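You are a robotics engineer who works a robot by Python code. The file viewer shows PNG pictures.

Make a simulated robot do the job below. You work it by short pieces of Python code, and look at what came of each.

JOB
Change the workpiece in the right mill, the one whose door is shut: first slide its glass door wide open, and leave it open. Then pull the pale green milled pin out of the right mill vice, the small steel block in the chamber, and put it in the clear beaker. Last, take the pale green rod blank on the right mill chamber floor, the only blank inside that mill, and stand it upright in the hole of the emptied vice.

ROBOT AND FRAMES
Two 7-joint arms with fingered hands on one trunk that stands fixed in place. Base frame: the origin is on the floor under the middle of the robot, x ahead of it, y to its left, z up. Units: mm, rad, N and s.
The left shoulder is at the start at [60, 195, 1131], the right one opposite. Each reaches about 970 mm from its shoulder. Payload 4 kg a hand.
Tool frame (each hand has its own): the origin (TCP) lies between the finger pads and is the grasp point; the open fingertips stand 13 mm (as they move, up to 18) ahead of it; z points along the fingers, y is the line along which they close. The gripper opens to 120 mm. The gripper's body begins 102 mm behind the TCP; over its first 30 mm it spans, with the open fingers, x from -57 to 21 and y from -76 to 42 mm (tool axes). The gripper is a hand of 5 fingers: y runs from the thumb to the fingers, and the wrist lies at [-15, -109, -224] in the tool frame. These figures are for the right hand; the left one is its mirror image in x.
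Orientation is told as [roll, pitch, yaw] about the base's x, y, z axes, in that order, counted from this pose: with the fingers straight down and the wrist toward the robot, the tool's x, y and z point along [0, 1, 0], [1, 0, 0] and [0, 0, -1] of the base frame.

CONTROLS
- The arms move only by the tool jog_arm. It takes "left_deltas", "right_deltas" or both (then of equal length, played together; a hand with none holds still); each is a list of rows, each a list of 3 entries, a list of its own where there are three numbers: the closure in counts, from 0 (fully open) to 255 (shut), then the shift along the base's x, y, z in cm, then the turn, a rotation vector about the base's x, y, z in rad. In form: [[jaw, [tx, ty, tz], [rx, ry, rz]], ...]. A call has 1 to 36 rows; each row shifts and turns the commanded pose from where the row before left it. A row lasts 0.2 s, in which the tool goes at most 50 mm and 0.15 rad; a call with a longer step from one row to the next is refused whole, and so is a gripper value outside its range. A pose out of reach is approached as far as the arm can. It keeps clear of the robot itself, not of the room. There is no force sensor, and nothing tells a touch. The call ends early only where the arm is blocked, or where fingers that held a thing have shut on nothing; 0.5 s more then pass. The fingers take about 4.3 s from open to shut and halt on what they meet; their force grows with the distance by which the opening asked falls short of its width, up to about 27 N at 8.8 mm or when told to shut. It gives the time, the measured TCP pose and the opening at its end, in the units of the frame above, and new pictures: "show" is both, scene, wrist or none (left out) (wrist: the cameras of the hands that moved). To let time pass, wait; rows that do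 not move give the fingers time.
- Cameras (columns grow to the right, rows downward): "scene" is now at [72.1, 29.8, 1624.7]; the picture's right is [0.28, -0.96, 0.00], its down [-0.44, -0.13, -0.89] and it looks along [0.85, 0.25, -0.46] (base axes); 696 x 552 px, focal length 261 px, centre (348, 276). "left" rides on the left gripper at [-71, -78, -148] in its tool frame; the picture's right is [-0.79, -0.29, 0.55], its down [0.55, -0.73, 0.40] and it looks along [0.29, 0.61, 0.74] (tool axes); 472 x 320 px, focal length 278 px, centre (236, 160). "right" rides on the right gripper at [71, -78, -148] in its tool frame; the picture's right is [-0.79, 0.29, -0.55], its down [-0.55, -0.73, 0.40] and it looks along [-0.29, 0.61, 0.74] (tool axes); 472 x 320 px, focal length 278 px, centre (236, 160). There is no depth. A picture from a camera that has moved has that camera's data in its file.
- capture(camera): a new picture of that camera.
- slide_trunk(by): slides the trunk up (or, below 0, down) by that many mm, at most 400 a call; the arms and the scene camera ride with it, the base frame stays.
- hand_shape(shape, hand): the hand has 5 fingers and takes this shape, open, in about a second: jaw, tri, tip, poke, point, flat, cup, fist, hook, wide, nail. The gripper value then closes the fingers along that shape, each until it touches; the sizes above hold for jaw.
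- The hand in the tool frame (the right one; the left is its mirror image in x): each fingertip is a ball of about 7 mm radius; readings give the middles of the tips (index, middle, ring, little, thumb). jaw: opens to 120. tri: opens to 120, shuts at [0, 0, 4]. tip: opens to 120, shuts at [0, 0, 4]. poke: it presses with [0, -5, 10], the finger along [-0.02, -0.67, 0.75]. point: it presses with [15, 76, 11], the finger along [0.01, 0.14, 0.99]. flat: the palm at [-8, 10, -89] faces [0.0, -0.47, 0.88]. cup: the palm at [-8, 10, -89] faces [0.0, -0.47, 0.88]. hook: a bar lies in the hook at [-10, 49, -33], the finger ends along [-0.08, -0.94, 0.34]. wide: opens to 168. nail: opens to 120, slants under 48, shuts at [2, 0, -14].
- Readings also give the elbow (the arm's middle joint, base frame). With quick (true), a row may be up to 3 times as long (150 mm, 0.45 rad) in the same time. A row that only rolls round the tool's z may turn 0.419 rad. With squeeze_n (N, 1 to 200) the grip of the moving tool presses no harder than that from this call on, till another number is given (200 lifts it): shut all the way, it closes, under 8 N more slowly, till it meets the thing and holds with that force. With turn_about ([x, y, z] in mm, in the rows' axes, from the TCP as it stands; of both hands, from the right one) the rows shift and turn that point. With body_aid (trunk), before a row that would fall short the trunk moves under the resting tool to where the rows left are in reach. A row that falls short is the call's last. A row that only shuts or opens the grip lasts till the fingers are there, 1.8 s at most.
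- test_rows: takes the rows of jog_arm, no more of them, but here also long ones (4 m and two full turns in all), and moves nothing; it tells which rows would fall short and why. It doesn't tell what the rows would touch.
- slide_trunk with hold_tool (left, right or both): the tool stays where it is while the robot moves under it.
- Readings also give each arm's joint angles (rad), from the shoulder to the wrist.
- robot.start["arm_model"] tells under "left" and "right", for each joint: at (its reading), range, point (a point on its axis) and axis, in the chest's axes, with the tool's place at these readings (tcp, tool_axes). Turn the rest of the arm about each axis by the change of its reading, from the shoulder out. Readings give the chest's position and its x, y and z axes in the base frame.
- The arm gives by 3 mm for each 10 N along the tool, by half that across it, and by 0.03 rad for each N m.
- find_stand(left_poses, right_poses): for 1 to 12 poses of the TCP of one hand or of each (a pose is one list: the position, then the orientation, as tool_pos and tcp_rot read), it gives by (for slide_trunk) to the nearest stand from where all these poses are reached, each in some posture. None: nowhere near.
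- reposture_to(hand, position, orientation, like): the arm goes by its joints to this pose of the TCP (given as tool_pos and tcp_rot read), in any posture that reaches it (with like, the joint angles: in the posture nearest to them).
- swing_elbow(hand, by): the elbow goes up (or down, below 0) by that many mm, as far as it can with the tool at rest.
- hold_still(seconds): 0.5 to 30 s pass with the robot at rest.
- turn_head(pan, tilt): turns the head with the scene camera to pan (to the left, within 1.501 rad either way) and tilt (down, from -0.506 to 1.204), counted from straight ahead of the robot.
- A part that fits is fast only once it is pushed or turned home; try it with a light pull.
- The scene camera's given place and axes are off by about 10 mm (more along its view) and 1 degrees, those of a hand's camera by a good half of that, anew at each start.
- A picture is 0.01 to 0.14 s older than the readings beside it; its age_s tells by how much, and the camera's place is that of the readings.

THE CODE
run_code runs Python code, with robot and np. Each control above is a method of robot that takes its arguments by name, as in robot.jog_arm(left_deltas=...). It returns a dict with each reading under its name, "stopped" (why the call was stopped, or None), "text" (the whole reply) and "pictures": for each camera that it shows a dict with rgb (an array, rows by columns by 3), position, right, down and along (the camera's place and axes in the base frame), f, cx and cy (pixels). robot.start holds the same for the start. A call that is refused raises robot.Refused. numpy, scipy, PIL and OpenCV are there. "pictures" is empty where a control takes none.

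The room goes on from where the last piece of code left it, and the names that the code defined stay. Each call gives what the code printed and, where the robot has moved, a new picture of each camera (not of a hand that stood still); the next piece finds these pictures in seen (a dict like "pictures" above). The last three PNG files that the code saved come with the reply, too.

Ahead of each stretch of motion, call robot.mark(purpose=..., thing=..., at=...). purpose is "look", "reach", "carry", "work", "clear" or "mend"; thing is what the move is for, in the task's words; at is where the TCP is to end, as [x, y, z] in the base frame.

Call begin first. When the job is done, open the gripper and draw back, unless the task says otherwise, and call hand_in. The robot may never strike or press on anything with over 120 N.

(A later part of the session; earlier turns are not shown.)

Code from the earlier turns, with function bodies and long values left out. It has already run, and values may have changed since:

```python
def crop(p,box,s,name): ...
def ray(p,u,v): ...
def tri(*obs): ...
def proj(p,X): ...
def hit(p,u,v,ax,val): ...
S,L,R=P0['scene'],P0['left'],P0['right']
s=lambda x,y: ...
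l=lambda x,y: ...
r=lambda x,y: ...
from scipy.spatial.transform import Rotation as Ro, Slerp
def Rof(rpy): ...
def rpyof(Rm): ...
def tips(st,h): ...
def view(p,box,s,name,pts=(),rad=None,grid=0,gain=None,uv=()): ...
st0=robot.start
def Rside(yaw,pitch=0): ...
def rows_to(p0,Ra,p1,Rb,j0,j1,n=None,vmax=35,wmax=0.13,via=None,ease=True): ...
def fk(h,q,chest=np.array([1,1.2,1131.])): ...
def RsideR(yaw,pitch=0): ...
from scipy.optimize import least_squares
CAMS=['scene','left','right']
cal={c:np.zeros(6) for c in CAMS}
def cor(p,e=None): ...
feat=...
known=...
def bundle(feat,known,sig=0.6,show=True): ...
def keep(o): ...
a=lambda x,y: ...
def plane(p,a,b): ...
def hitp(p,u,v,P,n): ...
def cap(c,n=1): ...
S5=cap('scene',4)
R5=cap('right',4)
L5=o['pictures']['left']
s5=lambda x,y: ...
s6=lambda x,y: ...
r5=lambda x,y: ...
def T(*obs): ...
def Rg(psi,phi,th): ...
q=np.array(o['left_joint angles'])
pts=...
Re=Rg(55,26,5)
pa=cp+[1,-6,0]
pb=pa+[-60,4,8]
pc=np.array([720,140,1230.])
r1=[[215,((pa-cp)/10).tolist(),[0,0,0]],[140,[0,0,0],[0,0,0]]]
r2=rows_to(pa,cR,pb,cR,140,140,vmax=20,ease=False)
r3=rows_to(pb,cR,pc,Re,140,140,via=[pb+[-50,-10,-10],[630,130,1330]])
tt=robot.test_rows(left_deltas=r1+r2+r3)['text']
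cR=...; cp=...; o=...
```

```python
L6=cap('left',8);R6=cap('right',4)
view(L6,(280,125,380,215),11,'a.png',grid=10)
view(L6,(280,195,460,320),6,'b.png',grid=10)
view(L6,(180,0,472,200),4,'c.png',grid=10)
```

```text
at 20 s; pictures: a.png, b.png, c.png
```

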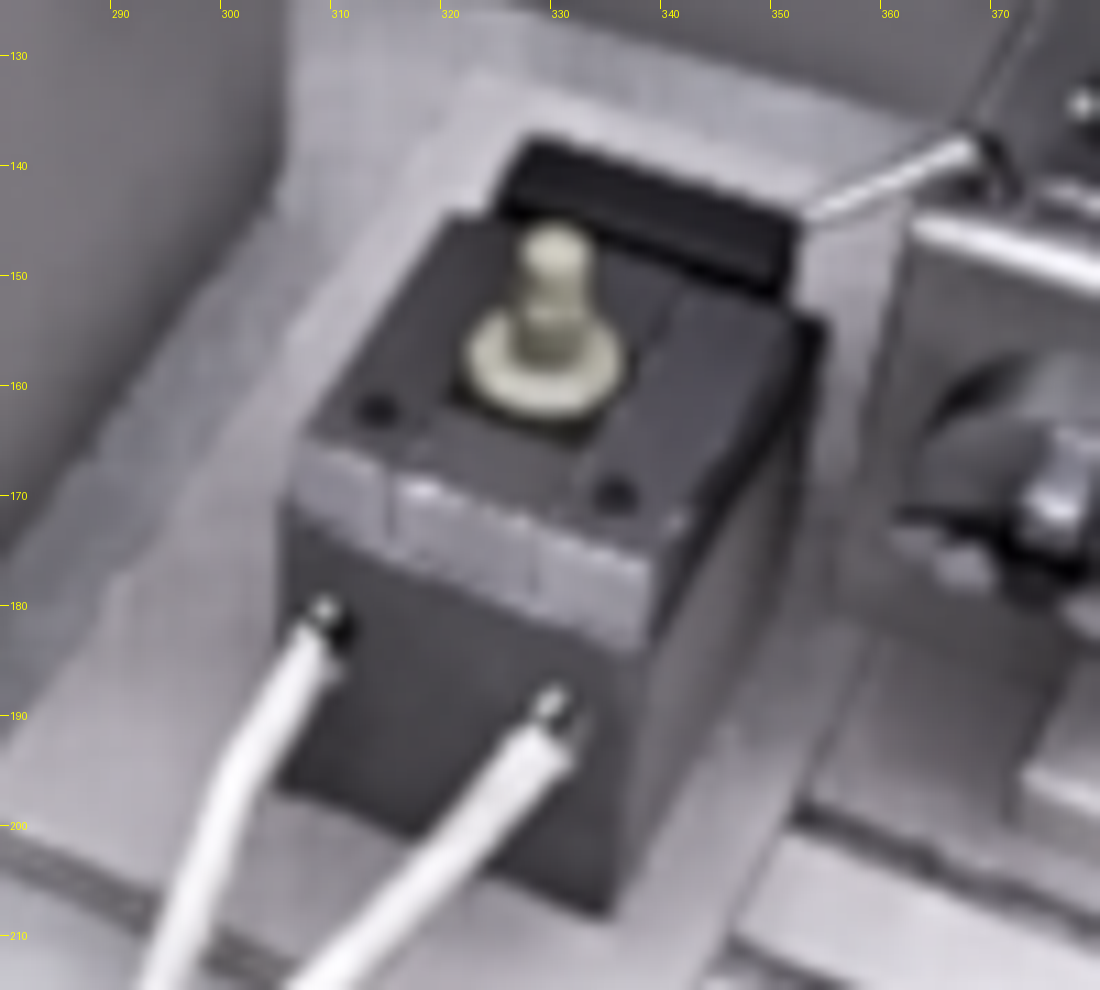

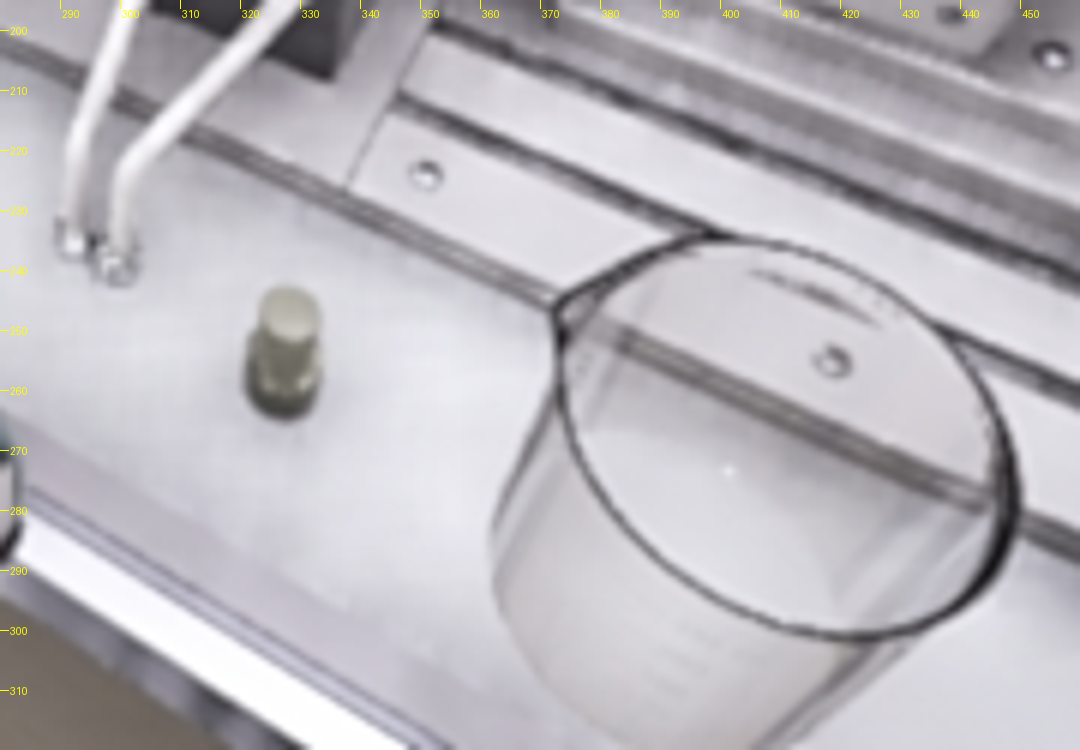

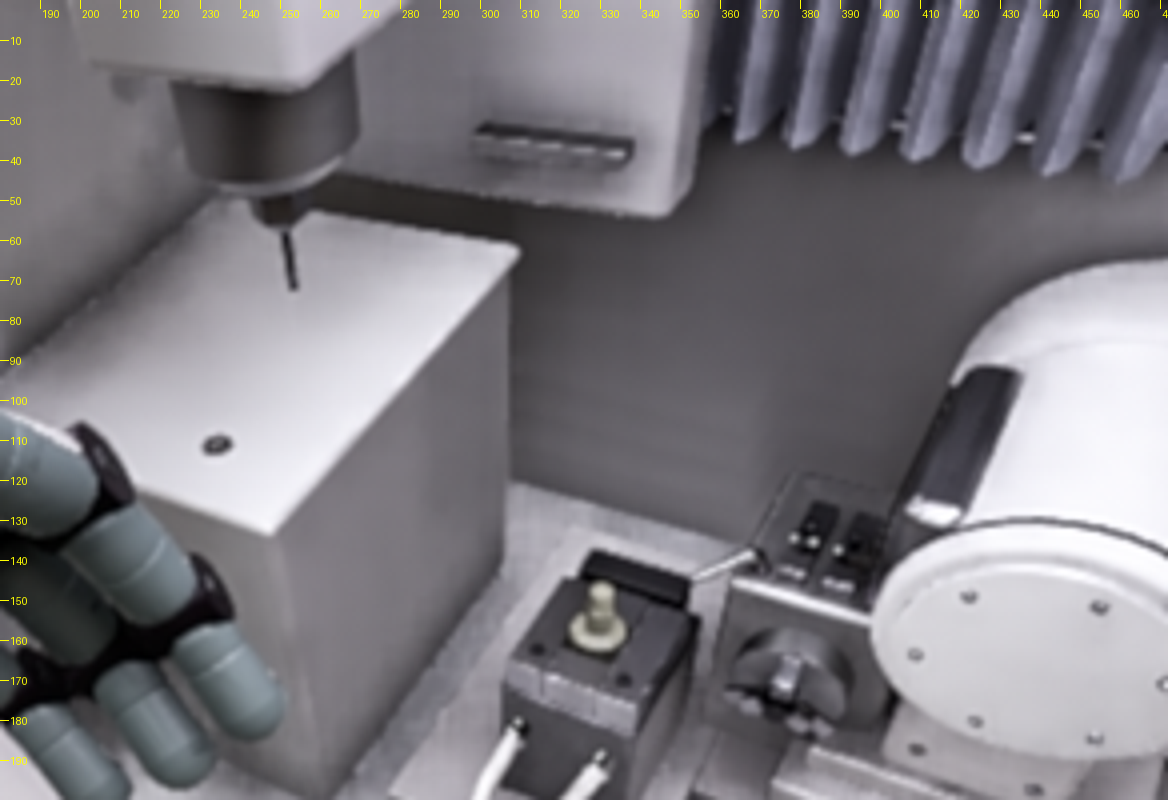

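```python
a6=lambda x,y:(L6,280+x/11,125+y/11)
b6=lambda x,y:(L6,280+x/6,195+y/6)
c6=lambda x,y:(L6,180+x/4,y/4)
feat['hole']=[s6(76,716),l(196,452),r5(261,91),c6(217,445)]
feat['boxc']=[s5(124,331),r5(317,197),l(252,441),c6(272,534)]
feat['boxback']=[s5(232,98),l(170,312),c6(522,247)]
feat['pin']=[s5(403,392),r5(566,338),a6(555,251)]
feat['collar']=[s5(402,438),r5(562,350),l(347,367),a6(546,360)]
feat['blankt']=[s5(487,753),r5(514,610),l(487,445),b6(290,313)]
feat['blankb']=[s5(483,850),r5(503,652),l(500,472),b6(282,393)]
feat['hoseLf']=[s5(314,810),r5(394,570),l(432,512),b6(74,243)]
feat['hoseRf']=[s5(346,812),r5(419,585),l(447,503),b6(116,263)]
feat['screw1']=[r5(589,569),b6(426,175),s5(540,710)]
feat['screw2']=[r5(748,669),b6(833,361),l(562,340)]
feat['cutter']=[s6(106,633),l(160,382),c6(294,290)]
feat['d1']=[s5(708,322),r5(797,398),c6(969,596)]
feat['d2']=[s5(787,313),r5(858,423),c6(1100,607)]
feat['d3']=[s5(677,400),r5(767,429),c6(916,654)]
feat['d4']=[s5(820,440),r5(849,504),c6(1095,738)]
feat['vicefoot']=[s5(455,678),r5(550,517),a6(612,922)]
feat['spFR']=[s6(160,533),l(150,297),c6(303,92)]
feat.pop('beaker')
X=bundle(feat,known)
Lc=cor(L6)
def size(p,P,px): return px*((np.array(P)-p['position'])@p['along'])/p['f']*((np.array(P)-p['position'])@p['along'])/np.linalg.norm(np.array(P)-p['position'])
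print('stem',size(Lc,X['pin'],70/11),'collar',size(Lc,X['collar'],155/11),'blank top',size(Lc,X['blankt'],61/6),'foot',size(Lc,X['blankb']+[0,0,20],76/6))
zf=X['blankb'][2]
print('sill',[hit(Lc,*b6(*a)[1:],2,z) for a,z in (((100,490),zf),((100,530),1000),((100,570),1000),((100,610),1000))])
rim=np.array([hit(Lc,*b6(*a)[1:],2,1070) for a in ((720,236),(850,262),(950,338),(1016,480),(960,610),(850,638),(700,595),(600,495),(562,390))])
A=np.c_[2*rim[:,:2],np.ones(len(rim))];c=np.linalg.lstsq(A,(rim[:,:2]**2).sum(1),rcond=None)[0];print('beaker',c[:2],np.sqrt(c[2]+c[0]**2+c[1]**2))
view(R6,(0,0,300,240),4,'a.png',grid=10)
```

```text
scene [-0.0142  0.0089  0.0051] [-4.3  6.9 -3.7] sd [0.0029 0.0033 0.0034] [2.3 1.9 1.6]
left [-0.0005 -0.0057  0.0014] [-3.1  1.2  1.1] sd [0.0022 0.0021 0.0031] [1.5 1.6 2.2]
right [-0.0012  0.0078  0.0048] [ 2.3 -1.  -6.4] sd [0.0035 0.0037 0.0036] [2.7 2.4 2.7]
doorBR [745.8 -43.2 959. ] sd [5.1 2.  7.4] [0.9, 0.7, 0.1]
winBR [ 737.2    1.7 1039.4] sd [4.6 1.6 6.2] [0.2, 0.5, 0.2]
winBL [ 721.8  324.8 1037.2] sd [4.  3.  6.2] [0.3, 0.6, 0.2]
winTR [ 780.8    3.1 1469.8] sd [3.9 1.2 2.4] [0.2, 0.8, 0.9, 0.4]
winTL [ 764.3  326.2 1470.7] sd [4.9 2.9 2.9] [0.5, 0.4, 0.7]
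estop [ 743.  -141.2 1024. ] sd [5.2 2.3 6.6] [0.3, 0.2, 0.2]
hole [ 876.7  295.1 1149.6] sd [2.7 2.3 3. ] [0.1, 0.2, 0.1, 0.1]
boxc [ 854.1  255.  1143.7] sd [2.7 2.2 3.2] [0.1, 0.5, 0.4, 0.1]
pin [ 926.1  173.6 1091. ] sd [6.1 2.8 6.5] [0.1, 2.3, 0.4]
blankb [824.1 120.6 980.5] sd [2.9 1.6 4.8] [0.4, 0.3, 0.8, 0.4]
blankt [ 825.4  121.8 1019.1] sd [2.9 1.6 4.7] [0.3, 0.8, 0.7, 0.2]
swBL [ 821.5  -74.5 1487.7] sd [4.8 1.7 2.4] [0.3, 0.2, 0.2, 0.3]
swBR [ 822.8 -141.8 1488.8] sd [4.6 2.3 2.4] [0.1, 0.1, 0.1, 0.0]
swTR [ 826.6 -143.3 1553.7] sd [5.5 2.7 2. ] [0.8, 0.2, 0.4, 0.1]
doorTR [ 809.1  -39.  1559.6] sd [6.  1.7 1.9] [0.4, 0.2, 0.3]
hTopRoot [ 809.1  -17.7 1551.1] sd [5.7 1.5 1.9] [0.3, 0.7, 0.4]
hTop [ 761.5  -18.8 1550.7] sd [4.2 1.4 1.7] [0.2, 0.3, 0.2]
hBot [ 739.   -21.  1446.9] sd [4.3 1.4 2.6] [0.3, 0.4, 0.6]
boxback [1030.1  262.  1148. ] sd [5.2 2.9 3.9] [0.2, 0.1, 0.1]
collar [ 923.2  172.1 1075.4] sd [5.1 2.4 6. ] [0.3, 0.4, 0.9, 0.4]
hoseLf [831.2 181.3 978.5] sd [2.8 1.9 4.7] [0.2, 0.3, 0.5, 0.3]
hoseRf [831.6 169.2 979.2] sd [2.7 1.7 4.6] [0.3, 0.2, 0.2, 0.0]
screw1 [887.6 114.9 992.8] sd [4.1 1.7 6.3] [0.1, 0.1, 0.5]
screw2 [891.8  25.6 992.1] sd [5.  1.6 7.4] [0.1, 0.0, 0.1]
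cutter [ 919.9  287.  1187.3] sd [3.2 2.5 2.9] [0.3, 0.1, 0.1]
d1 [ 940.3   72.9 1127.1] sd [7.2 1.6 6.7] [0.4, 0.2, 0.1]
d2 [ 946.7   44.5 1131.5] sd [6.7 1.6 6.1] [0.4, 0.2, 0.0]
d3 [ 947.9   79.8 1090.2] sd [6.8 1.7 7. ] [0.0, 0.1, 0.1]
d4 [ 946.8   29.2 1082.5] sd [5.9 1.6 6.1] [0.1, 0.2, 0.1]
vicefoot [901.4 145.3 990.7] sd [4.5 2.  6.6] [0.2, 0.4, 0.1]
spFR [ 887.8  246.6 1271.1] sd [5.1 4.  3.1] [0.8, 1.7, 0.5]
known [[0.1, 0.5], [-0.0, -0.3], [-0.2, -0.2], [-0.8, 0.6], [-0.5, -0.1], [0.3, -0.7], [0.7, 3.9], [2.1, 2.7]]
stem 8.40520533641911 collar 19.087519003415647 blank top 12.275288017772418 foot 15.710259532807735
sill [array([780.1, 143.5, 980.5]), array([ 767.1,  135.5, 1000. ]), array([ 760. ,  131.3, 1000. ]), array([ 753. ,  127.2, 1000. ])]
beaker [831.31345692  37.55505935] 35.028540204121946
at 20 s; pictures: a.png
```

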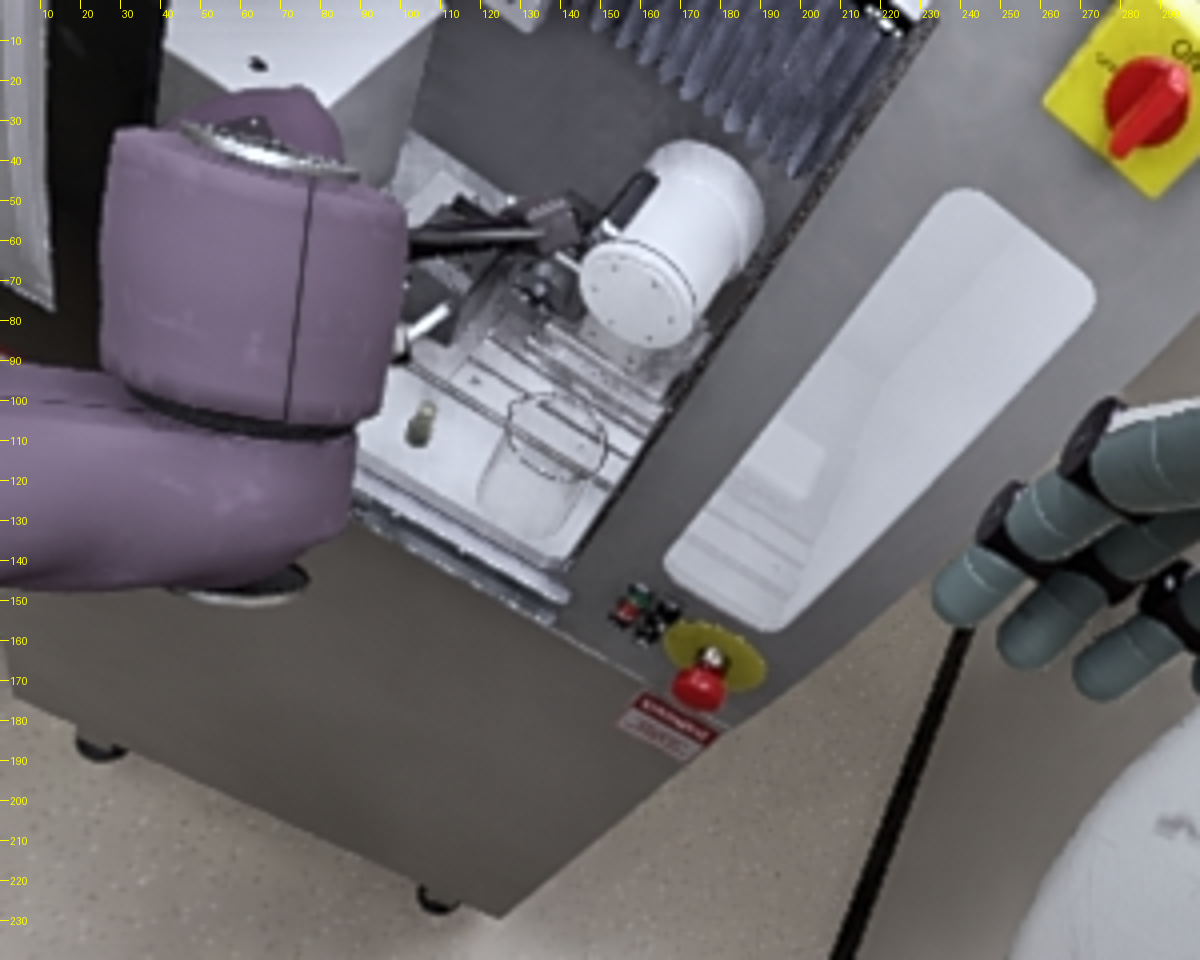

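```python
robot.mark(purpose='reach',thing='pale green milled pin',at=[924,172,1090])
o=keep(robot.hand_shape(shape='tip',hand='left'))
L7=cap('left',4);S7=cap('scene',4)
view(cor(L7),(80,60,340,320),4,'a.png',pts=tips(o,'left'),rad=7,grid=10)
view(cor(S7),(320,210,440,320),8,'b.png',pts=tips(o,'left'),rad=7,grid=10)
```

```text
{'t': 20.7, 'stopped': None, 'left_tool_pos': [718.3, 138.9, 1229.9], 'left_tcp_rot': [-0.453, -0.087, 0.957], 'left_finger_gap': 111.6, 'left_fingertips': [[0.2, 67.1, 4.7], [9.2, -8.0, -50.0], [24.3, -11.9, -60.2], [37.7, -11.0, -69.1], [0.3, -65.5, 2.1]], 'left_joint angles': [0.295, 0.538, 0.934, 1.677, -1.578, 1.265, 2.131], 'left_elbow': [258.4, 320.7, 1395.5], 'chest position': [2.0, 1.1, 1131.2]}
at 21 s; pictures: scene, left, a.png, b.png
```

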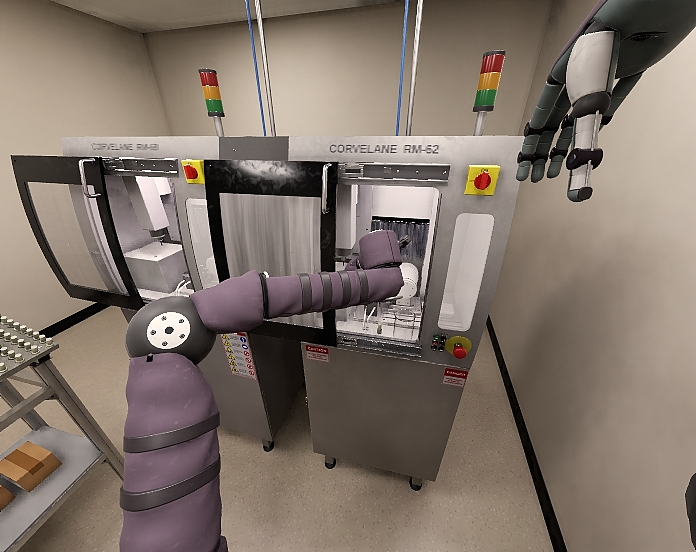

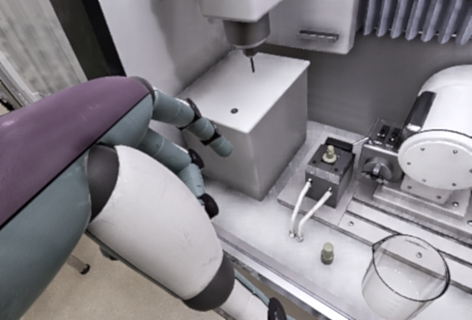

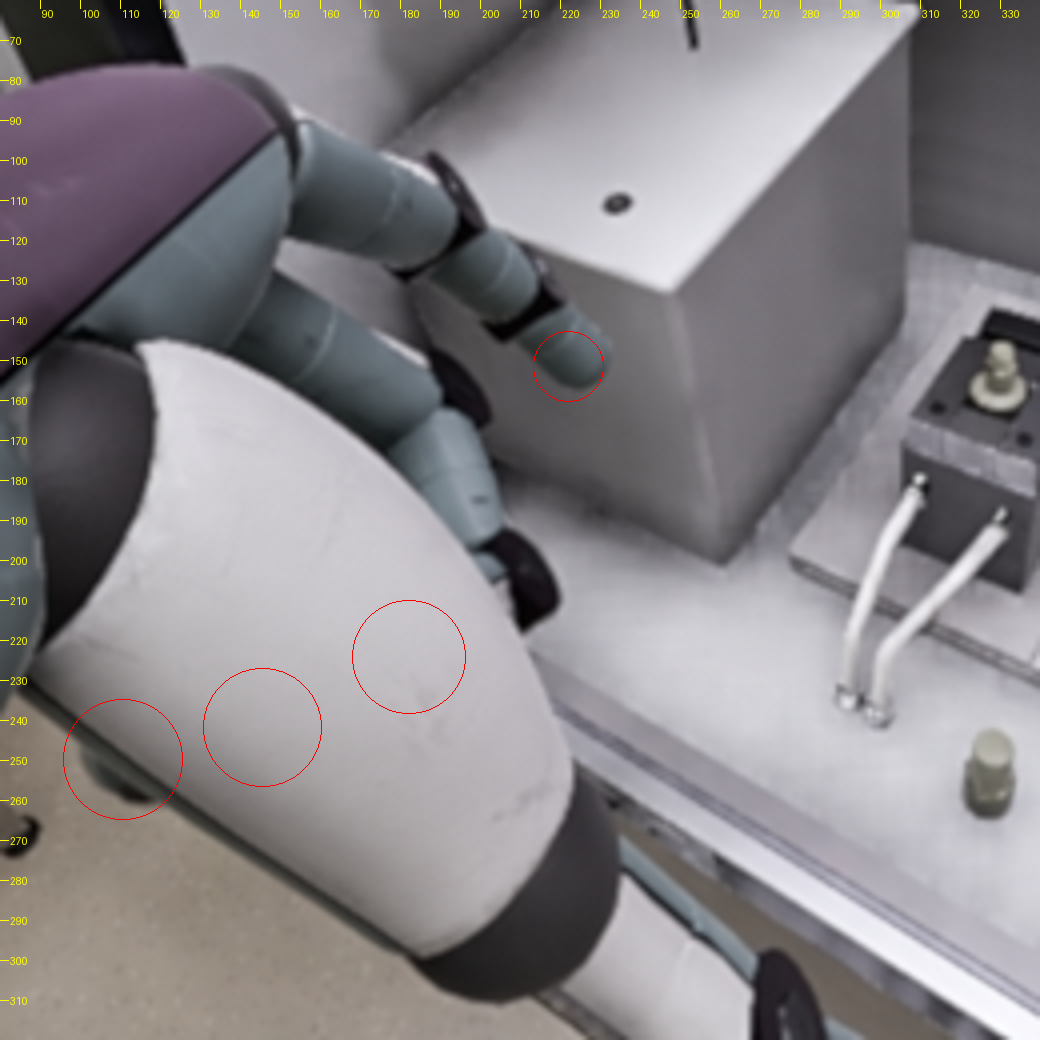

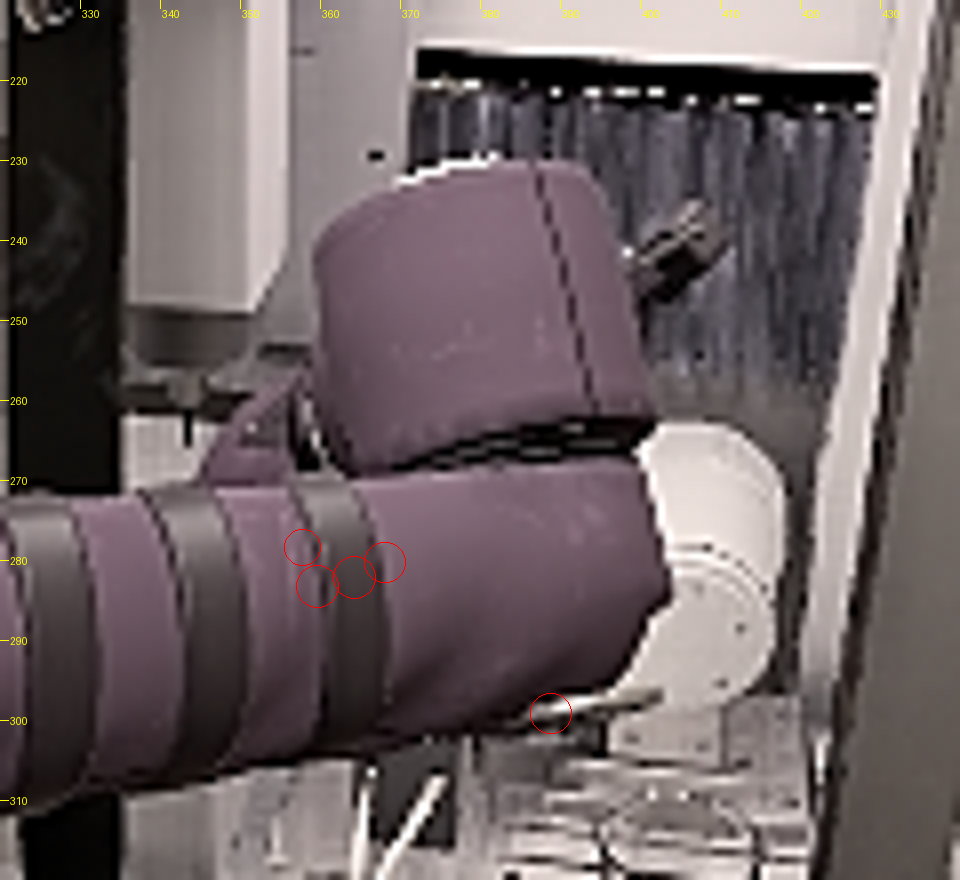

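```python
def totool(o,P): return (np.array(P)-o['left_tool_pos'])@Rof(o['left_tcp_rot'])
def toolcam(p,o):
    q=cor(p);Rm=Rof(o['left_tcp_rot']);q['position']=totool(o,q['position'])
    for k in('right','down','along'): q[k]=q[k]@Rm
    return q
tc=toolcam(L7,o)
for n,u,v,x in (('iMCP',140,103,-12),('iPIP',189,118,-6),('iDIP',210,135,-3),('mPIP',185,166,10),('mDIP',204,205,10),('tMCP',215,288,-3),('tCMC',95,190,-5)): print(n,hit(tc,u,v,0,x))
ts=toolcam(S,st0)
for n,u,v,x in (('lPIP',180+420/8,110+95/8,44),('lDIP',180+495/8,110+255/8,43),('rPIP',180+590/8,110+140/8,27),('iPIP',180+780/8,110+185/8,-9)): print(n,hit(ts,u,v,1,65))
view(S,(130,0,310,200),5,'a.png',grid=10,gain=0.6)
view(R6,(200,70,400,200),5,'b.png',grid=10,gain=0.7)
```

```text
iMCP [-12.   33.4 -90. ]
iPIP [ -6.  67. -41.]
iDIP [ -3.   71.9 -12.9]
mPIP [ 10.   38.7 -35.2]
mDIP [ 10.   12.1 -25.2]
tMCP [ -3.  -44.2 -53. ]
tCMC [  -5.   -18.3 -106.3]
lPIP [ 57.2  65.  -58.5]
lDIP [ 48.2  65.  -35. ]
rPIP [ 26.5  65.  -51.8]
iPIP [ -7.   65.  -45.2]
at 21 s; pictures: a.png, b.png
```

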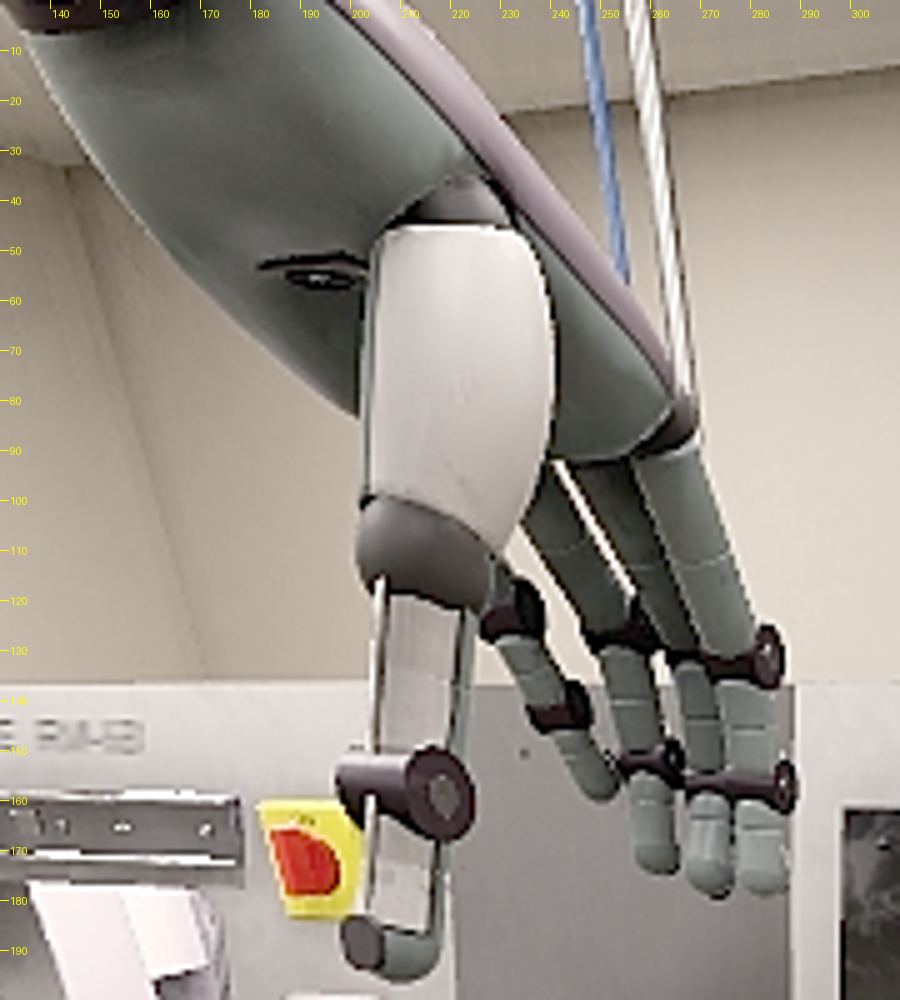

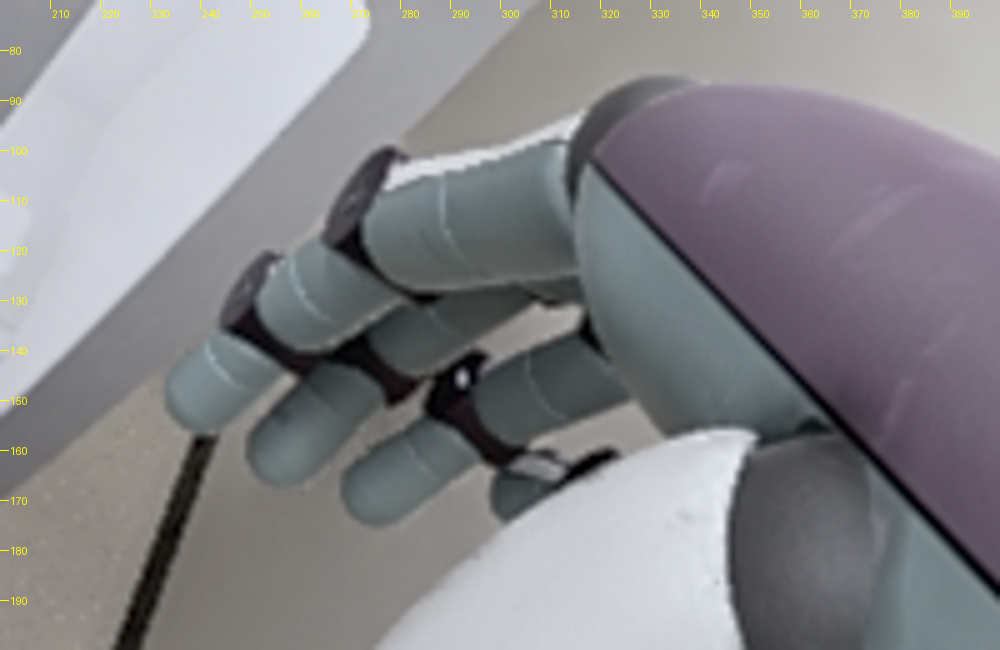

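```python
def handsph(g):
    ch=[[(-12,33,-88,12),(-6,40+.22*g,-35,10),(-3,22+.42*g,-10,9),(0,7.5+g/2,4.5,7)],
        [(10,34,-88,12),(10,37,-35,10),(10,10,-25,9),(9,-8,-50,7)],
        [(28,30,-90,12),(27,33,-42,10),(26,5,-35,9),(24,-12,-60,7)],
        [(42,-45,-135,16),(42,-10,-115,16),(47,22,-95,11),(46,25,-55,9),(42,2,-50,8),(38,-11,-69,7)],
        [(-5,-18,-106,19),(-3,-28-.14*g,-50,13),(0,-14-.4*g,-17,10),(0,-7.5-g/2,4,7)],
        [(15,-45,-140,35),(15,-109,-224,45)],[(-71,-78,-148,22),(-20,-70,-165,15)]]
    out=[]
    for c in ch:
        c=np.array(c,float)
        for a,b in zip(c[:-1],c[1:]): out+=[a+(b-a)*t for t in np.linspace(0,1,5)]
    return np.array(out)
my=0.05 # mill yaw
def boxd(P,lo,hi,org):
    d=P-org;Q=np.c_[d[:,0]+my*d[:,1],d[:,1]-my*d[:,0],d[:,2]]+org
    e=np.maximum(np.array(lo)-Q,Q-np.array(hi));return np.linalg.norm(np.maximum(e,0),axis=1)+np.minimum(e.max(1),0)
def segd(P,a,b,r_):
    a=np.array(a,float);b=np.array(b,float);t=((P-a)@(b-a)/((b-a)@(b-a))).clip(0,1);return np.linalg.norm(P-a-t[:,None]*(b-a),axis=1)-r_
def clear(p,Rm,g):
    H=handsph(g);P=np.array(p)+H[:,:3]@Rm.T
    rb=np.hypot(P[:,0]-831,P[:,1]-38)-37
    D={'box':boxd(P,[853,254,900],[1035,400,1149],np.array([854,255,0])),
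       'spindle':boxd(P,[886,244,1268],[1100,330,1600],np.array([888,246,0])),
       'door':boxd(P,[708,257,950],[765,700,1560],np.array([729,258,0])),
       'sill':boxd(P,[745,-50,900],[781,400,1003],np.array([780,140,0])),
       'jamb':boxd(P,[735,-200,900],[785,-5,1600],np.array([760,-5,0])),
       'vice':boxd(P,[900,146,980],[965,197,1071],np.array([924,172,0])),
       'hose':np.min([segd(P,[832,169,979],[835,168,1005],3),segd(P,[835,168,1005],[890,154,1045],3),segd(P,[831,181,979],[845,183,1015],3),segd(P,[845,183,1015],[888,187,1045],3)],axis=0),
       'beaker':np.hypot(np.maximum(rb,0),np.maximum(P[:,2]-1072,0)),
       'drum':np.hypot(np.maximum(np.hypot(P[:,1]-51,P[:,2]-1106)-52,0),np.maximum(942-P[:,0],0))}
    return {k:round(float((v-H[:,3]).min())) for k,v in D.items() if (v-H[:,3]).min()<30}
def wdist(p,Rm,dz=0): return round(float(np.linalg.norm(np.array(p)+Rm@[15,-109,-224]-[61,195,1131+dz])))
for psi,phi,th in ((55,26,5),(45,26,5),(50,30,2),(60,32,2),(45,28,2),(40,22,7),(50,22,7),(60,35,0),(0,0,16)):
    Rm=Rg(psi,phi,th)
    print((psi,phi,th),'reach',wdist([924,172,1090],Rm),wdist([924,172,1125],Rm),wdist([924,172,1125],Rm,35),clear([924,172,1090],Rm,25),'| blank',clear([825,121,1016],Rm,30))
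```

```text
(55, 26, 5) reach 717 725 717 {'box': 11, 'vice': 7} | blank {'sill': 22, 'jamb': 29, 'hose': 9, 'beaker': 22}
(45, 26, 5) reach 711 719 711 {'box': 3, 'vice': 7} | blank {'sill': 20, 'hose': 9, 'beaker': 25}
(50, 30, 2) reach 708 716 708 {'box': 0, 'vice': 8} | blank {'sill': 21, 'hose': 7, 'beaker': 23}
(60, 32, 2) reach 707 715 707 {'box': 9, 'vice': 8} | blank {'sill': 22, 'hose': 8, 'beaker': 20}
(45, 28, 2) reach 713 721 713 {'box': -2, 'vice': 8} | blank {'sill': 21, 'hose': 7, 'beaker': 25}
(40, 22, 7) reach 714 722 714 {'box': 6, 'vice': 6} | blank {'sill': 19, 'hose': 11, 'beaker': 27}
(50, 22, 7) reach 720 728 720 {'box': 13, 'vice': 6} | blank {'sill': 21, 'jamb': 22, 'hose': 9, 'beaker': 24}
(60, 35, 0) reach 701 709 701 {'box': 5, 'vice': 8} | blank {'sill': 20, 'hose': 7, 'beaker': 20}
(0, 0, 16) reach 711 719 711 {'door': 26, 'vice': 3} | blank {'sill': 13}
at 21 s; pictures: none, as the robot has not moved
```

```python
for psi,phi,th in ((65,36,2),(70,38,2),(70,42,2),(75,42,2),(80,45,2)):
    Rm=Rg(psi,phi,th)
    print((psi,phi,th),'reach',wdist([924,172,1090],Rm),wdist([924,172,1125],Rm),clear([924,172,1090],Rm,25))
    rows=rows_to(cp,cR,[924,172,1135],Rm,180,180)+[[180,[0,0,-4.8],[0,0,0]]]
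    print('   ',robot.test_rows(left_deltas=rows)['text'].split('\n')[0])
for psi in (0,20,30,45,60,70,80):
    Rm=Rg(psi,38,2);print(psi,'blank',clear([825,121,1016],Rm,28),'beaker',clear([831,38,1080],Rm,25))
```

```text
(65, 36, 2) reach 699 706 {'box': 13, 'vice': 8}
    every row is in reach
(70, 38, 2) reach 698 705 {'box': 17, 'vice': 8}
    every row is in reach
(70, 42, 2) reach 686 692 {'box': 16, 'vice': 8}
    every row is in reach
(75, 42, 2) reach 693 700 {'box': 22, 'vice': 8}
    every row is in reach
(80, 45, 2) reach 693 699 {'box': 27, 'vice': 8}
    every row is in reach
0 blank {'box': 27, 'door': -48, 'sill': 16, 'vice': 22, 'hose': -1} beaker {'door': 24, 'beaker': -3}
20 blank {'door': 3, 'sill': 17, 'vice': 29, 'hose': 6} beaker {'jamb': 26, 'beaker': -3}
30 blank {'sill': 18, 'hose': 7, 'beaker': 30} beaker {'jamb': 11, 'beaker': -3}
45 blank {'sill': 19, 'hose': 7, 'beaker': 25} beaker {'jamb': -13, 'beaker': -3}
60 blank {'sill': 18, 'hose': 8, 'beaker': 21} beaker {'jamb': -34, 'beaker': -3}
70 blank {'sill': 16, 'hose': 10, 'beaker': 19} beaker {'jamb': -39, 'beaker': -3}
80 blank {'sill': 16, 'jamb': 27, 'hose': 13, 'beaker': 16} beaker {'jamb': -40, 'beaker': -3}
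at 23 s; pictures: scene
```

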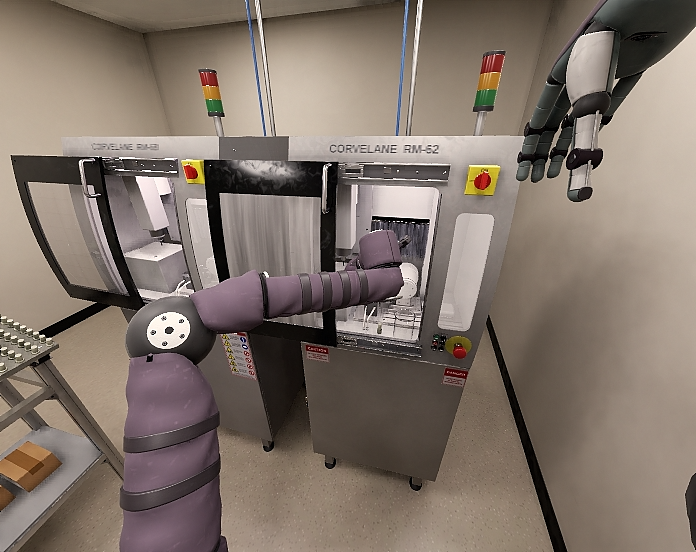

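```python
Rv=Rg(68,37,2)
def pathclear(p,Rm,rows,g):
    p=np.array(p,float);w={}
    for j,t,rv in rows:
        p=p+np.array(t)*10;Rm=Ro.from_rotvec(rv).as_matrix()@Rm
        for k,v in clear(p,Rm,g).items(): w[k]=min(w.get(k,99),v)
    return w
ph=np.array([892,164,1122.])
rows=rows_to(cp,cR,ph,Rv,190,190,vmax=20,via=[[820,145,1190]])
print(len(rows),pathclear(cp,cR,rows,60))
o=keep(robot.jog_arm(left_deltas=rows,show='both'));cp=ph.copy();cR=Rv.copy()
L8=cap('left',8);o8=o
view(L8,(200,110,340,250),8,'a.png',grid=10)
view(cor(L8),(0,0,472,320),3,'b.png',pts=X.values(),grid=20)
```

```text
13 {'box': 28}
{'t': 27.9, 'stopped': None, 'left_tool_pos': [891.6, 163.4, 1123.9], 'left_tcp_rot': [-0.645, -0.037, 1.182], 'left_finger_gap': 30.2, 'left_fingertips': [[0.5, 22.1, 4.9], [8.6, -7.7, -55.3], [23.8, -10.0, -66.9], [37.1, -10.8, -72.9], [0.3, -22.8, 2.9]], 'left_joint angles': [0.136, 1.021, 0.723, 1.114, -1.859, 1.145, 2.3], 'left_elbow': [375.1, 267.0, 1273.3], 'chest position': [2.1, 1.1, 1129.7]}
at 28 s; pictures: scene, left, a.png, b.png
```

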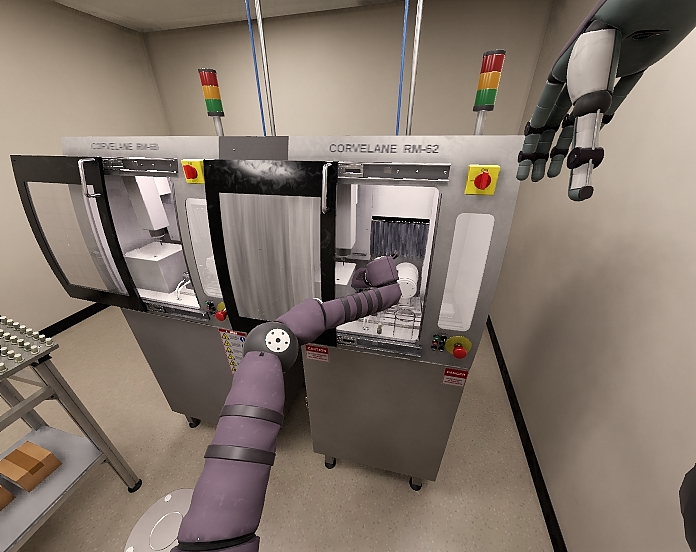

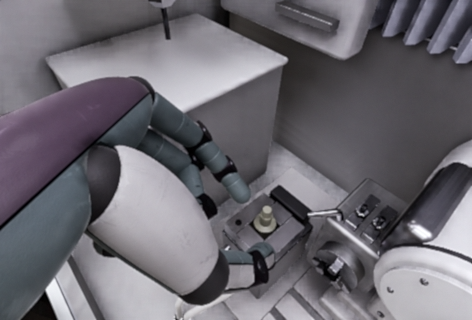

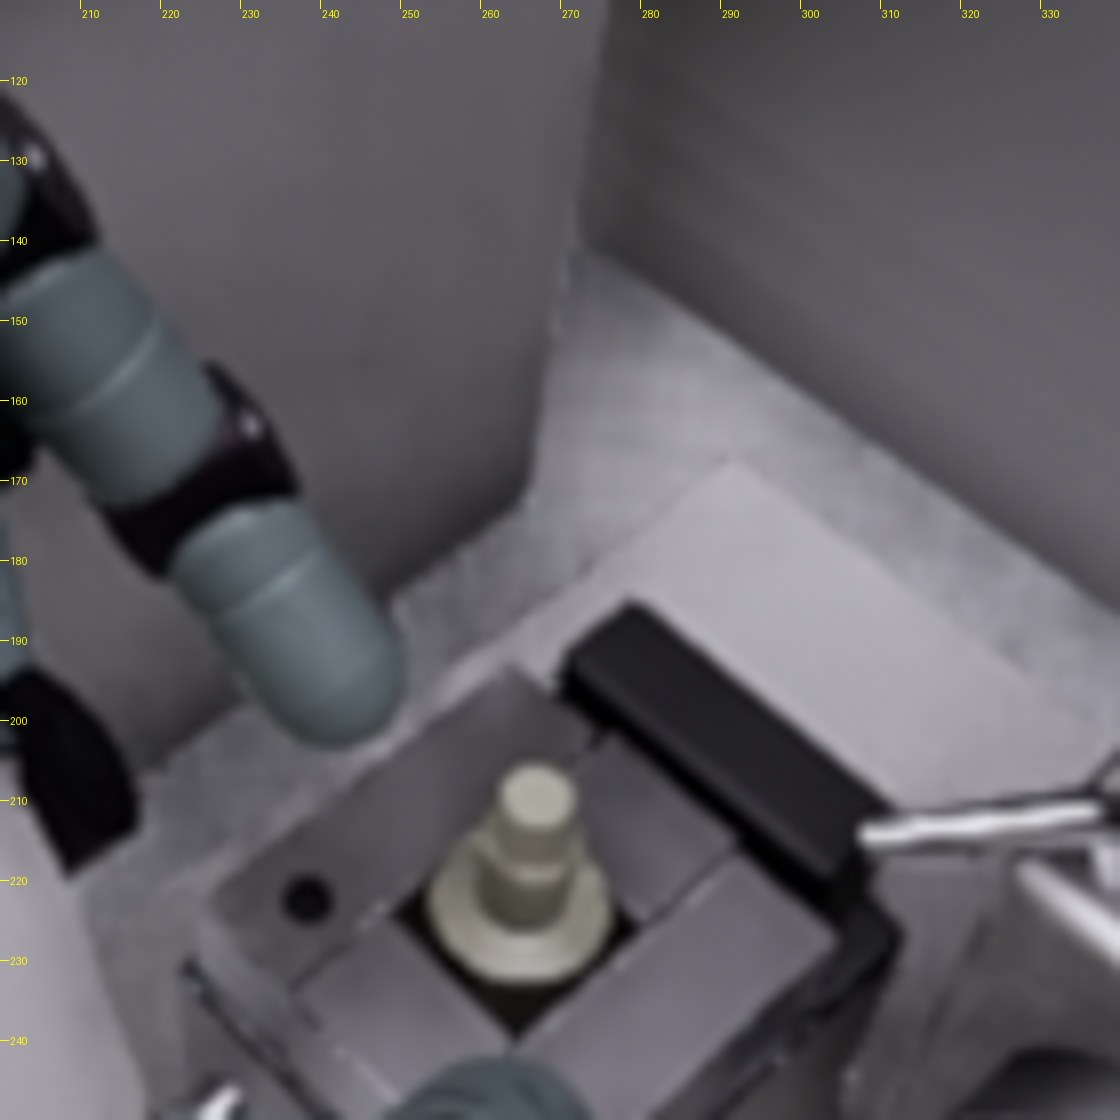

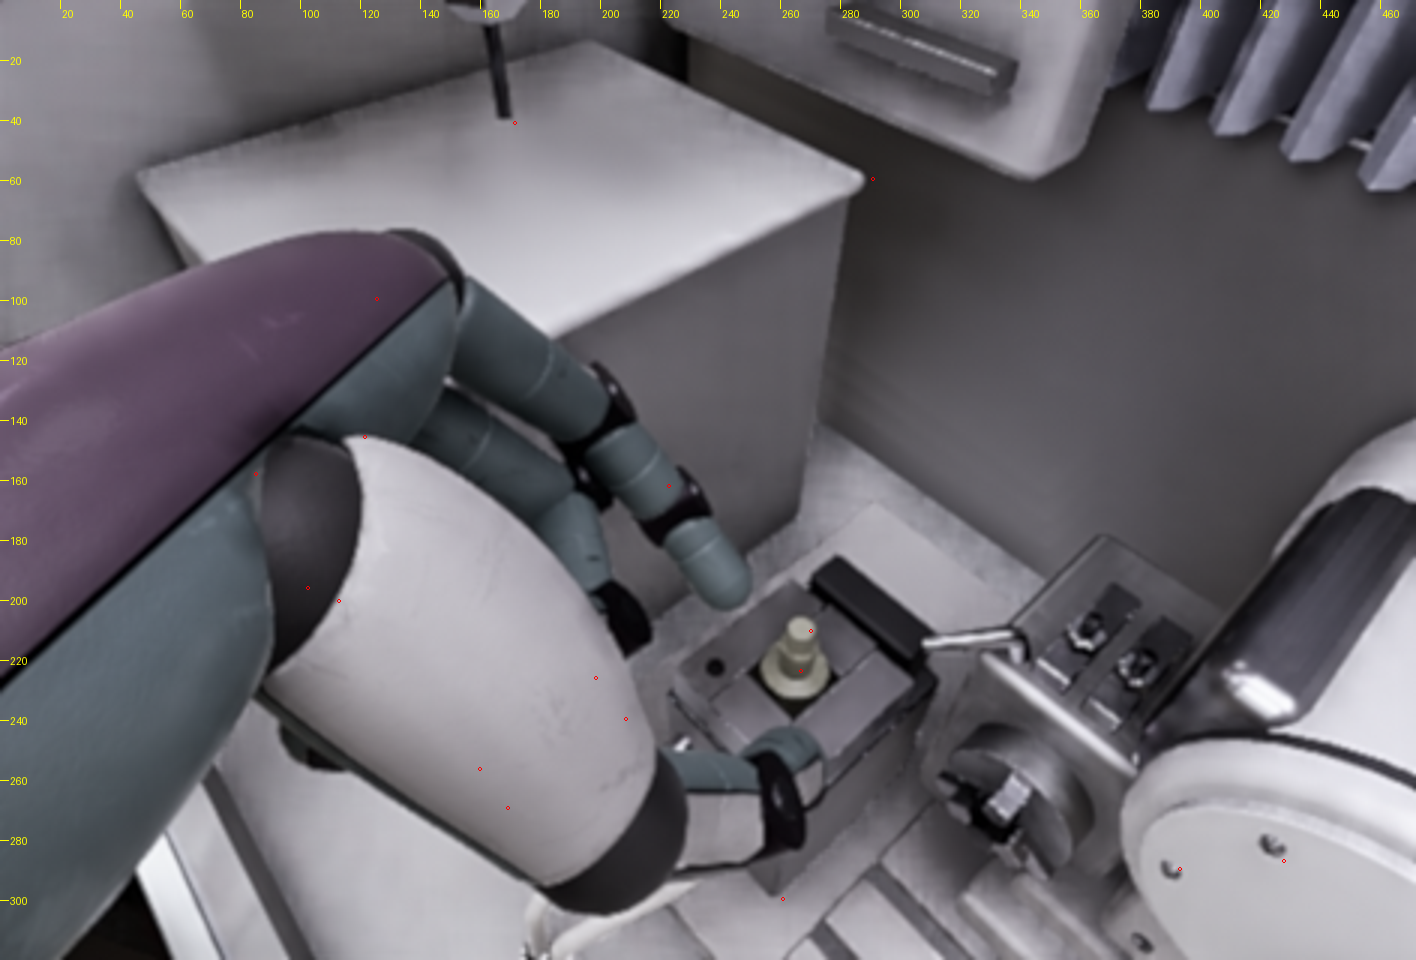

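```python
a8=lambda x,y:(L8,200+x/8,110+y/8)
b8=lambda x,y:(L8,x/3,y/3)
feat['pin']=[s5(403,392),a6(555,251),a8(537,797)]
feat['collar'].append(a8(519,903))
feat['cutter'].append(b8(504,117));feat['boxback'].append(b8(868,177));feat['d1'].append(b8(1272,845));feat['d3'].append(b8(1171,868))
feat['vicefoot'].append(b8(775,897))
feat['vscrewL']=[a6(377,411),a8(308,900)]
feat['vscrewR']=[a6(616,494),r5(574,398)]
feat['barL']=[a6(531,133),a8(633,598),r5(563,287)]
feat['stylus']=[a6(808,214),a8(864,835)]
feat['probeback']=[c6(805,472),b8(1103,535),r5(724,279)]
feat['d5']=[c6(917,749),b8(1141,942),r5(763,499),s5(699,519)]
def bundle(feat,known,sig=0.5,show=True):
    names=list(feat);X0=np.array([tri(*[(cor(p),u,v) for p,u,v in feat[n]])[0] for n in names])
    pr={'scene':[.012]*3+[7,7,12],'left':[.007]*3+[4,4,7],'right':[.007]*3+[4,4,7]}
    pics=list({id(p):p for n in names for p,u,v in feat[n]}.values());ix={id(p):i for i,p in enumerate(pics)};K=18+6*len(pics)
    pn=np.array([.0015]*3+[.6]*3)
    def res(x):
        e={c:x[6*i:6*i+6] for i,c in enumerate(CAMS)};E=x[18:K].reshape(-1,6);X=x[K:].reshape(-1,3);out=[]
        cc=[cor(p,e[p['cam']]+E[i]) for i,p in enumerate(pics)]
        for n,P in zip(names,X):
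            for p,u,v in feat[n]: out+=list((proj(cc[ix[id(p)]],P)-[u,v])/sig)
        for P,(p,u,v),sg in known: out+=list((proj(cor(p,e[p['cam']]),P)-[u,v])/sg)
        for c in CAMS: out+=list(e[c]/pr[c])
        return np.r_[out,(E/pn).ravel()]
    x0=np.r_[np.concatenate([cal[c] for c in CAMS]),np.zeros(K-18),X0.ravel()]
    sol=least_squares(res,x0,loss='soft_l1',x_scale='jac',max_nfev=25)
    for i,c in enumerate(CAMS): cal[c]=sol.x[6*i:6*i+6]
    sd=np.sqrt(np.diag(np.linalg.inv(sol.jac.T@sol.jac)))
    X=dict(zip(names,sol.x[K:].reshape(-1,3)))
    for i,p in enumerate(pics): p['e']=sol.x[18+6*i:24+6*i]
    for i,c in enumerate(CAMS): print(c,cal[c][:3].round(4),cal[c][3:].round(1),'sd',sd[6*i:6*i+3].round(4),sd[6*i+3:6*i+6].round(1))
    for i,n in enumerate(names):
        if show is True or n in show: print(n,X[n].round(1),'sd',sd[K+3*i:K+3+3*i].round(1),[round(float(np.linalg.norm(proj(cor(p,cal[p['cam']]+p['e']),X[n])-[u,v])),1) for p,u,v in feat[n]])
    print('known',[(proj(cor(p),P)-[u,v]).round(1).tolist() for P,(p,u,v),sg in known])
    return X
t8=tips(o8,'left')
known=known[:6]+[(t8[0],(L8,240.8,194.5),2),(t8[4],(L8,262.5,254),2)]
X=bundle(feat,known)
view(cor(L8),(210,170,310,290),9,'a.png',pts=t8[[0,4]],rad=7,grid=10)
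Lc=cor(L8,cal['left']+L8['e'])
hc=[hit(Lc,*a8(*a)[1:],2,X['vscrewL'][2]) for a in ((393,913),(517,1037),(641,927))];print(hc,(hc[0]+hc[2])/2)
print('stem',size(Lc,X['pin'],76/8),size(Lc,X['pin']-[0,0,9],108/8),'collar',size(Lc,X['collar'],183/8))
```

```text
scene [-0.0136  0.0078  0.0059] [-3.7  7.3 -3.9] sd [0.0035 0.0034 0.0037] [2.3 2.1 1.6]
left [-0.0006 -0.0064  0.0012] [-3.3  1.9 -0.9] sd [0.0023 0.0028 0.0034] [1.  1.1 2. ]
right [-0.0005  0.0049  0.004 ] [ 3.9  0.4 -7.4] sd [0.0035 0.0042 0.0038] [3.  2.5 2.5]
doorBR [742.2 -42.5 961.2] sd [5.5 2.2 8.5] [0.8, 0.4, 0.0]
winBR [ 734.     2.2 1041. ] sd [5.  1.7 7.1] [0.1, 0.2, 0.1]
winBL [ 717.3  324.2 1040.5] sd [5.  3.2 7.5] [0.3, 0.4, 0.1]
winTR [ 780.2    2.6 1469.1] sd [4.  1.  2.7] [0.3, 0.9, 0.7, 0.4]
winTL [ 762.8  326.1 1470.6] sd [4.4 2.6 3.1] [0.3, 0.1, 0.2]
estop [ 739.9 -140.4 1025.8] sd [5.4 2.6 7.6] [0.1, 0.1, 0.1]
hole [ 874.5  294.9 1151.4] sd [2.4 2.  2.9] [0.2, 0.4, 0.1, 0.1]
boxc [ 852.   255.  1145.4] sd [2.3 1.9 2.9] [0.1, 0.5, 0.2, 0.1]
pin [ 921.9  172.7 1095.4] sd [2.1 1.6 3.1] [0.2, 0.2, 0.1]
blankb [822.1 120.8 982.2] sd [2.5 1.5 4.2] [0.3, 0.4, 0.6, 0.3]
blankt [ 823.3  121.9 1020.9] sd [2.5 1.5 4.1] [0.3, 0.8, 0.7, 0.2]
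swBL [ 818.4  -74.6 1488.5] sd [4.6 1.5 2.6] [0.2, 0.1, 0.1, 0.2]
swBR [ 819.5 -141.6 1489.6] sd [4.4 2.  2.5] [0.1, 0.0, 0.2, 0.1]
swTR [ 823.5 -143.2 1554.2] sd [5.1 2.4 2.2] [0.8, 0.1, 0.2, 0.0]
doorTR [ 807.1  -39.5 1559.9] sd [5.8 1.4 2.1] [0.2, 0.4, 0.3]
hTopRoot [ 806.5  -18.1 1551.6] sd [5.3 1.2 2.1] [0.3, 0.5, 0.3]
hTop [ 759.6  -19.4 1551. ] sd [4.1 1.1 2. ] [0.3, 0.2, 0.2]
hBot [ 735.3  -21.2 1448.2] sd [4.  1.3 2.7] [0.3, 0.4, 0.7]
boxback [1029.   262.4 1148.7] sd [2.9 2.2 2.6] [0.1, 0.2, 0.3, 0.1]
collar [ 921.1  172.  1076.9] sd [2.  1.5 3.1] [0.2, 0.5, 0.8, 0.2, 0.1]
hoseLf [829.  181.4 980.5] sd [2.5 1.7 4.1] [0.1, 0.3, 0.4, 0.3]
hoseRf [829.4 169.3 981.2] sd [2.4 1.6 4. ] [0.3, 0.2, 0.3, 0.0]
screw1 [885.3 115.2 994.8] sd [3.5 1.6 5.3] [0.1, 0.1, 0.6]
screw2 [890.2  26.  993. ] sd [4.2 1.5 6.5] [0.2, 0.0, 0.2]
cutter [ 916.6  286.3 1189.9] sd [1.6 1.7 2.1] [0.2, 0.1, 0.2, 0.1]
d1 [ 942.6   73.4 1124.8] sd [2.3 1.3 2.9] [0.5, 0.2, 0.1, 0.0]
d2 [ 944.9   44.7 1132.8] sd [5.6 1.3 5.2] [0.4, 0.1, 0.0]
d3 [ 943.7   79.8 1093.8] sd [2.3 1.3 3.1] [0.1, 0.1, 0.2, 0.0]
d4 [ 944.8   29.6 1084. ] sd [4.9 1.4 5.2] [0.1, 0.2, 0.0]
vicefoot [898.1 145.2 994.1] sd [1.8 1.4 3.3] [0.3, 0.4, 0.1, 0.0]
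spFR [ 885.5  246.2 1272.8] sd [5.1 4.  3.1] [0.7, 1.5, 0.4]
vscrewL [ 906.   187.8 1072.2] sd [2.  1.7 3.4] [0.2, 0.1]
vscrewR [ 921.9  161.1 1054.7] sd [17.5  6.4 22. ] [0.1, 0.2]
barL [ 960.6  194.1 1073.5] sd [3. 2. 4.] [0.2, 0.1, 0.2]
stylus [ 945.9  150.8 1091.7] sd [2.9 1.6 4.1] [0.2, 0.1]
probeback [1026.5  144.6 1080.4] sd [9.2 2.6 8.9] [2.4, 0.3, 0.2]
d5 [ 955.8   69.  1037.1] sd [2.3 1.3 3.3] [0.1, 0.0, 0.3, 0.2]
known [[-0.0, 0.6], [-0.1, -0.3], [-0.4, -0.2], [-1.1, 0.4], [-0.7, -0.4], [-0.2, -1.1], [0.4, 0.8], [-0.3, 1.2]]
[array([ 911.9,  180.9, 1072.2]), array([ 912.6,  162.5, 1072.2]), array([ 931.3,  163.4, 1072.2])] [ 921.6   172.15 1072.2 ]
stem 7.259734687719785 10.59525628227082 collar 18.370549259581377
at 28 s; pictures: a.png
```

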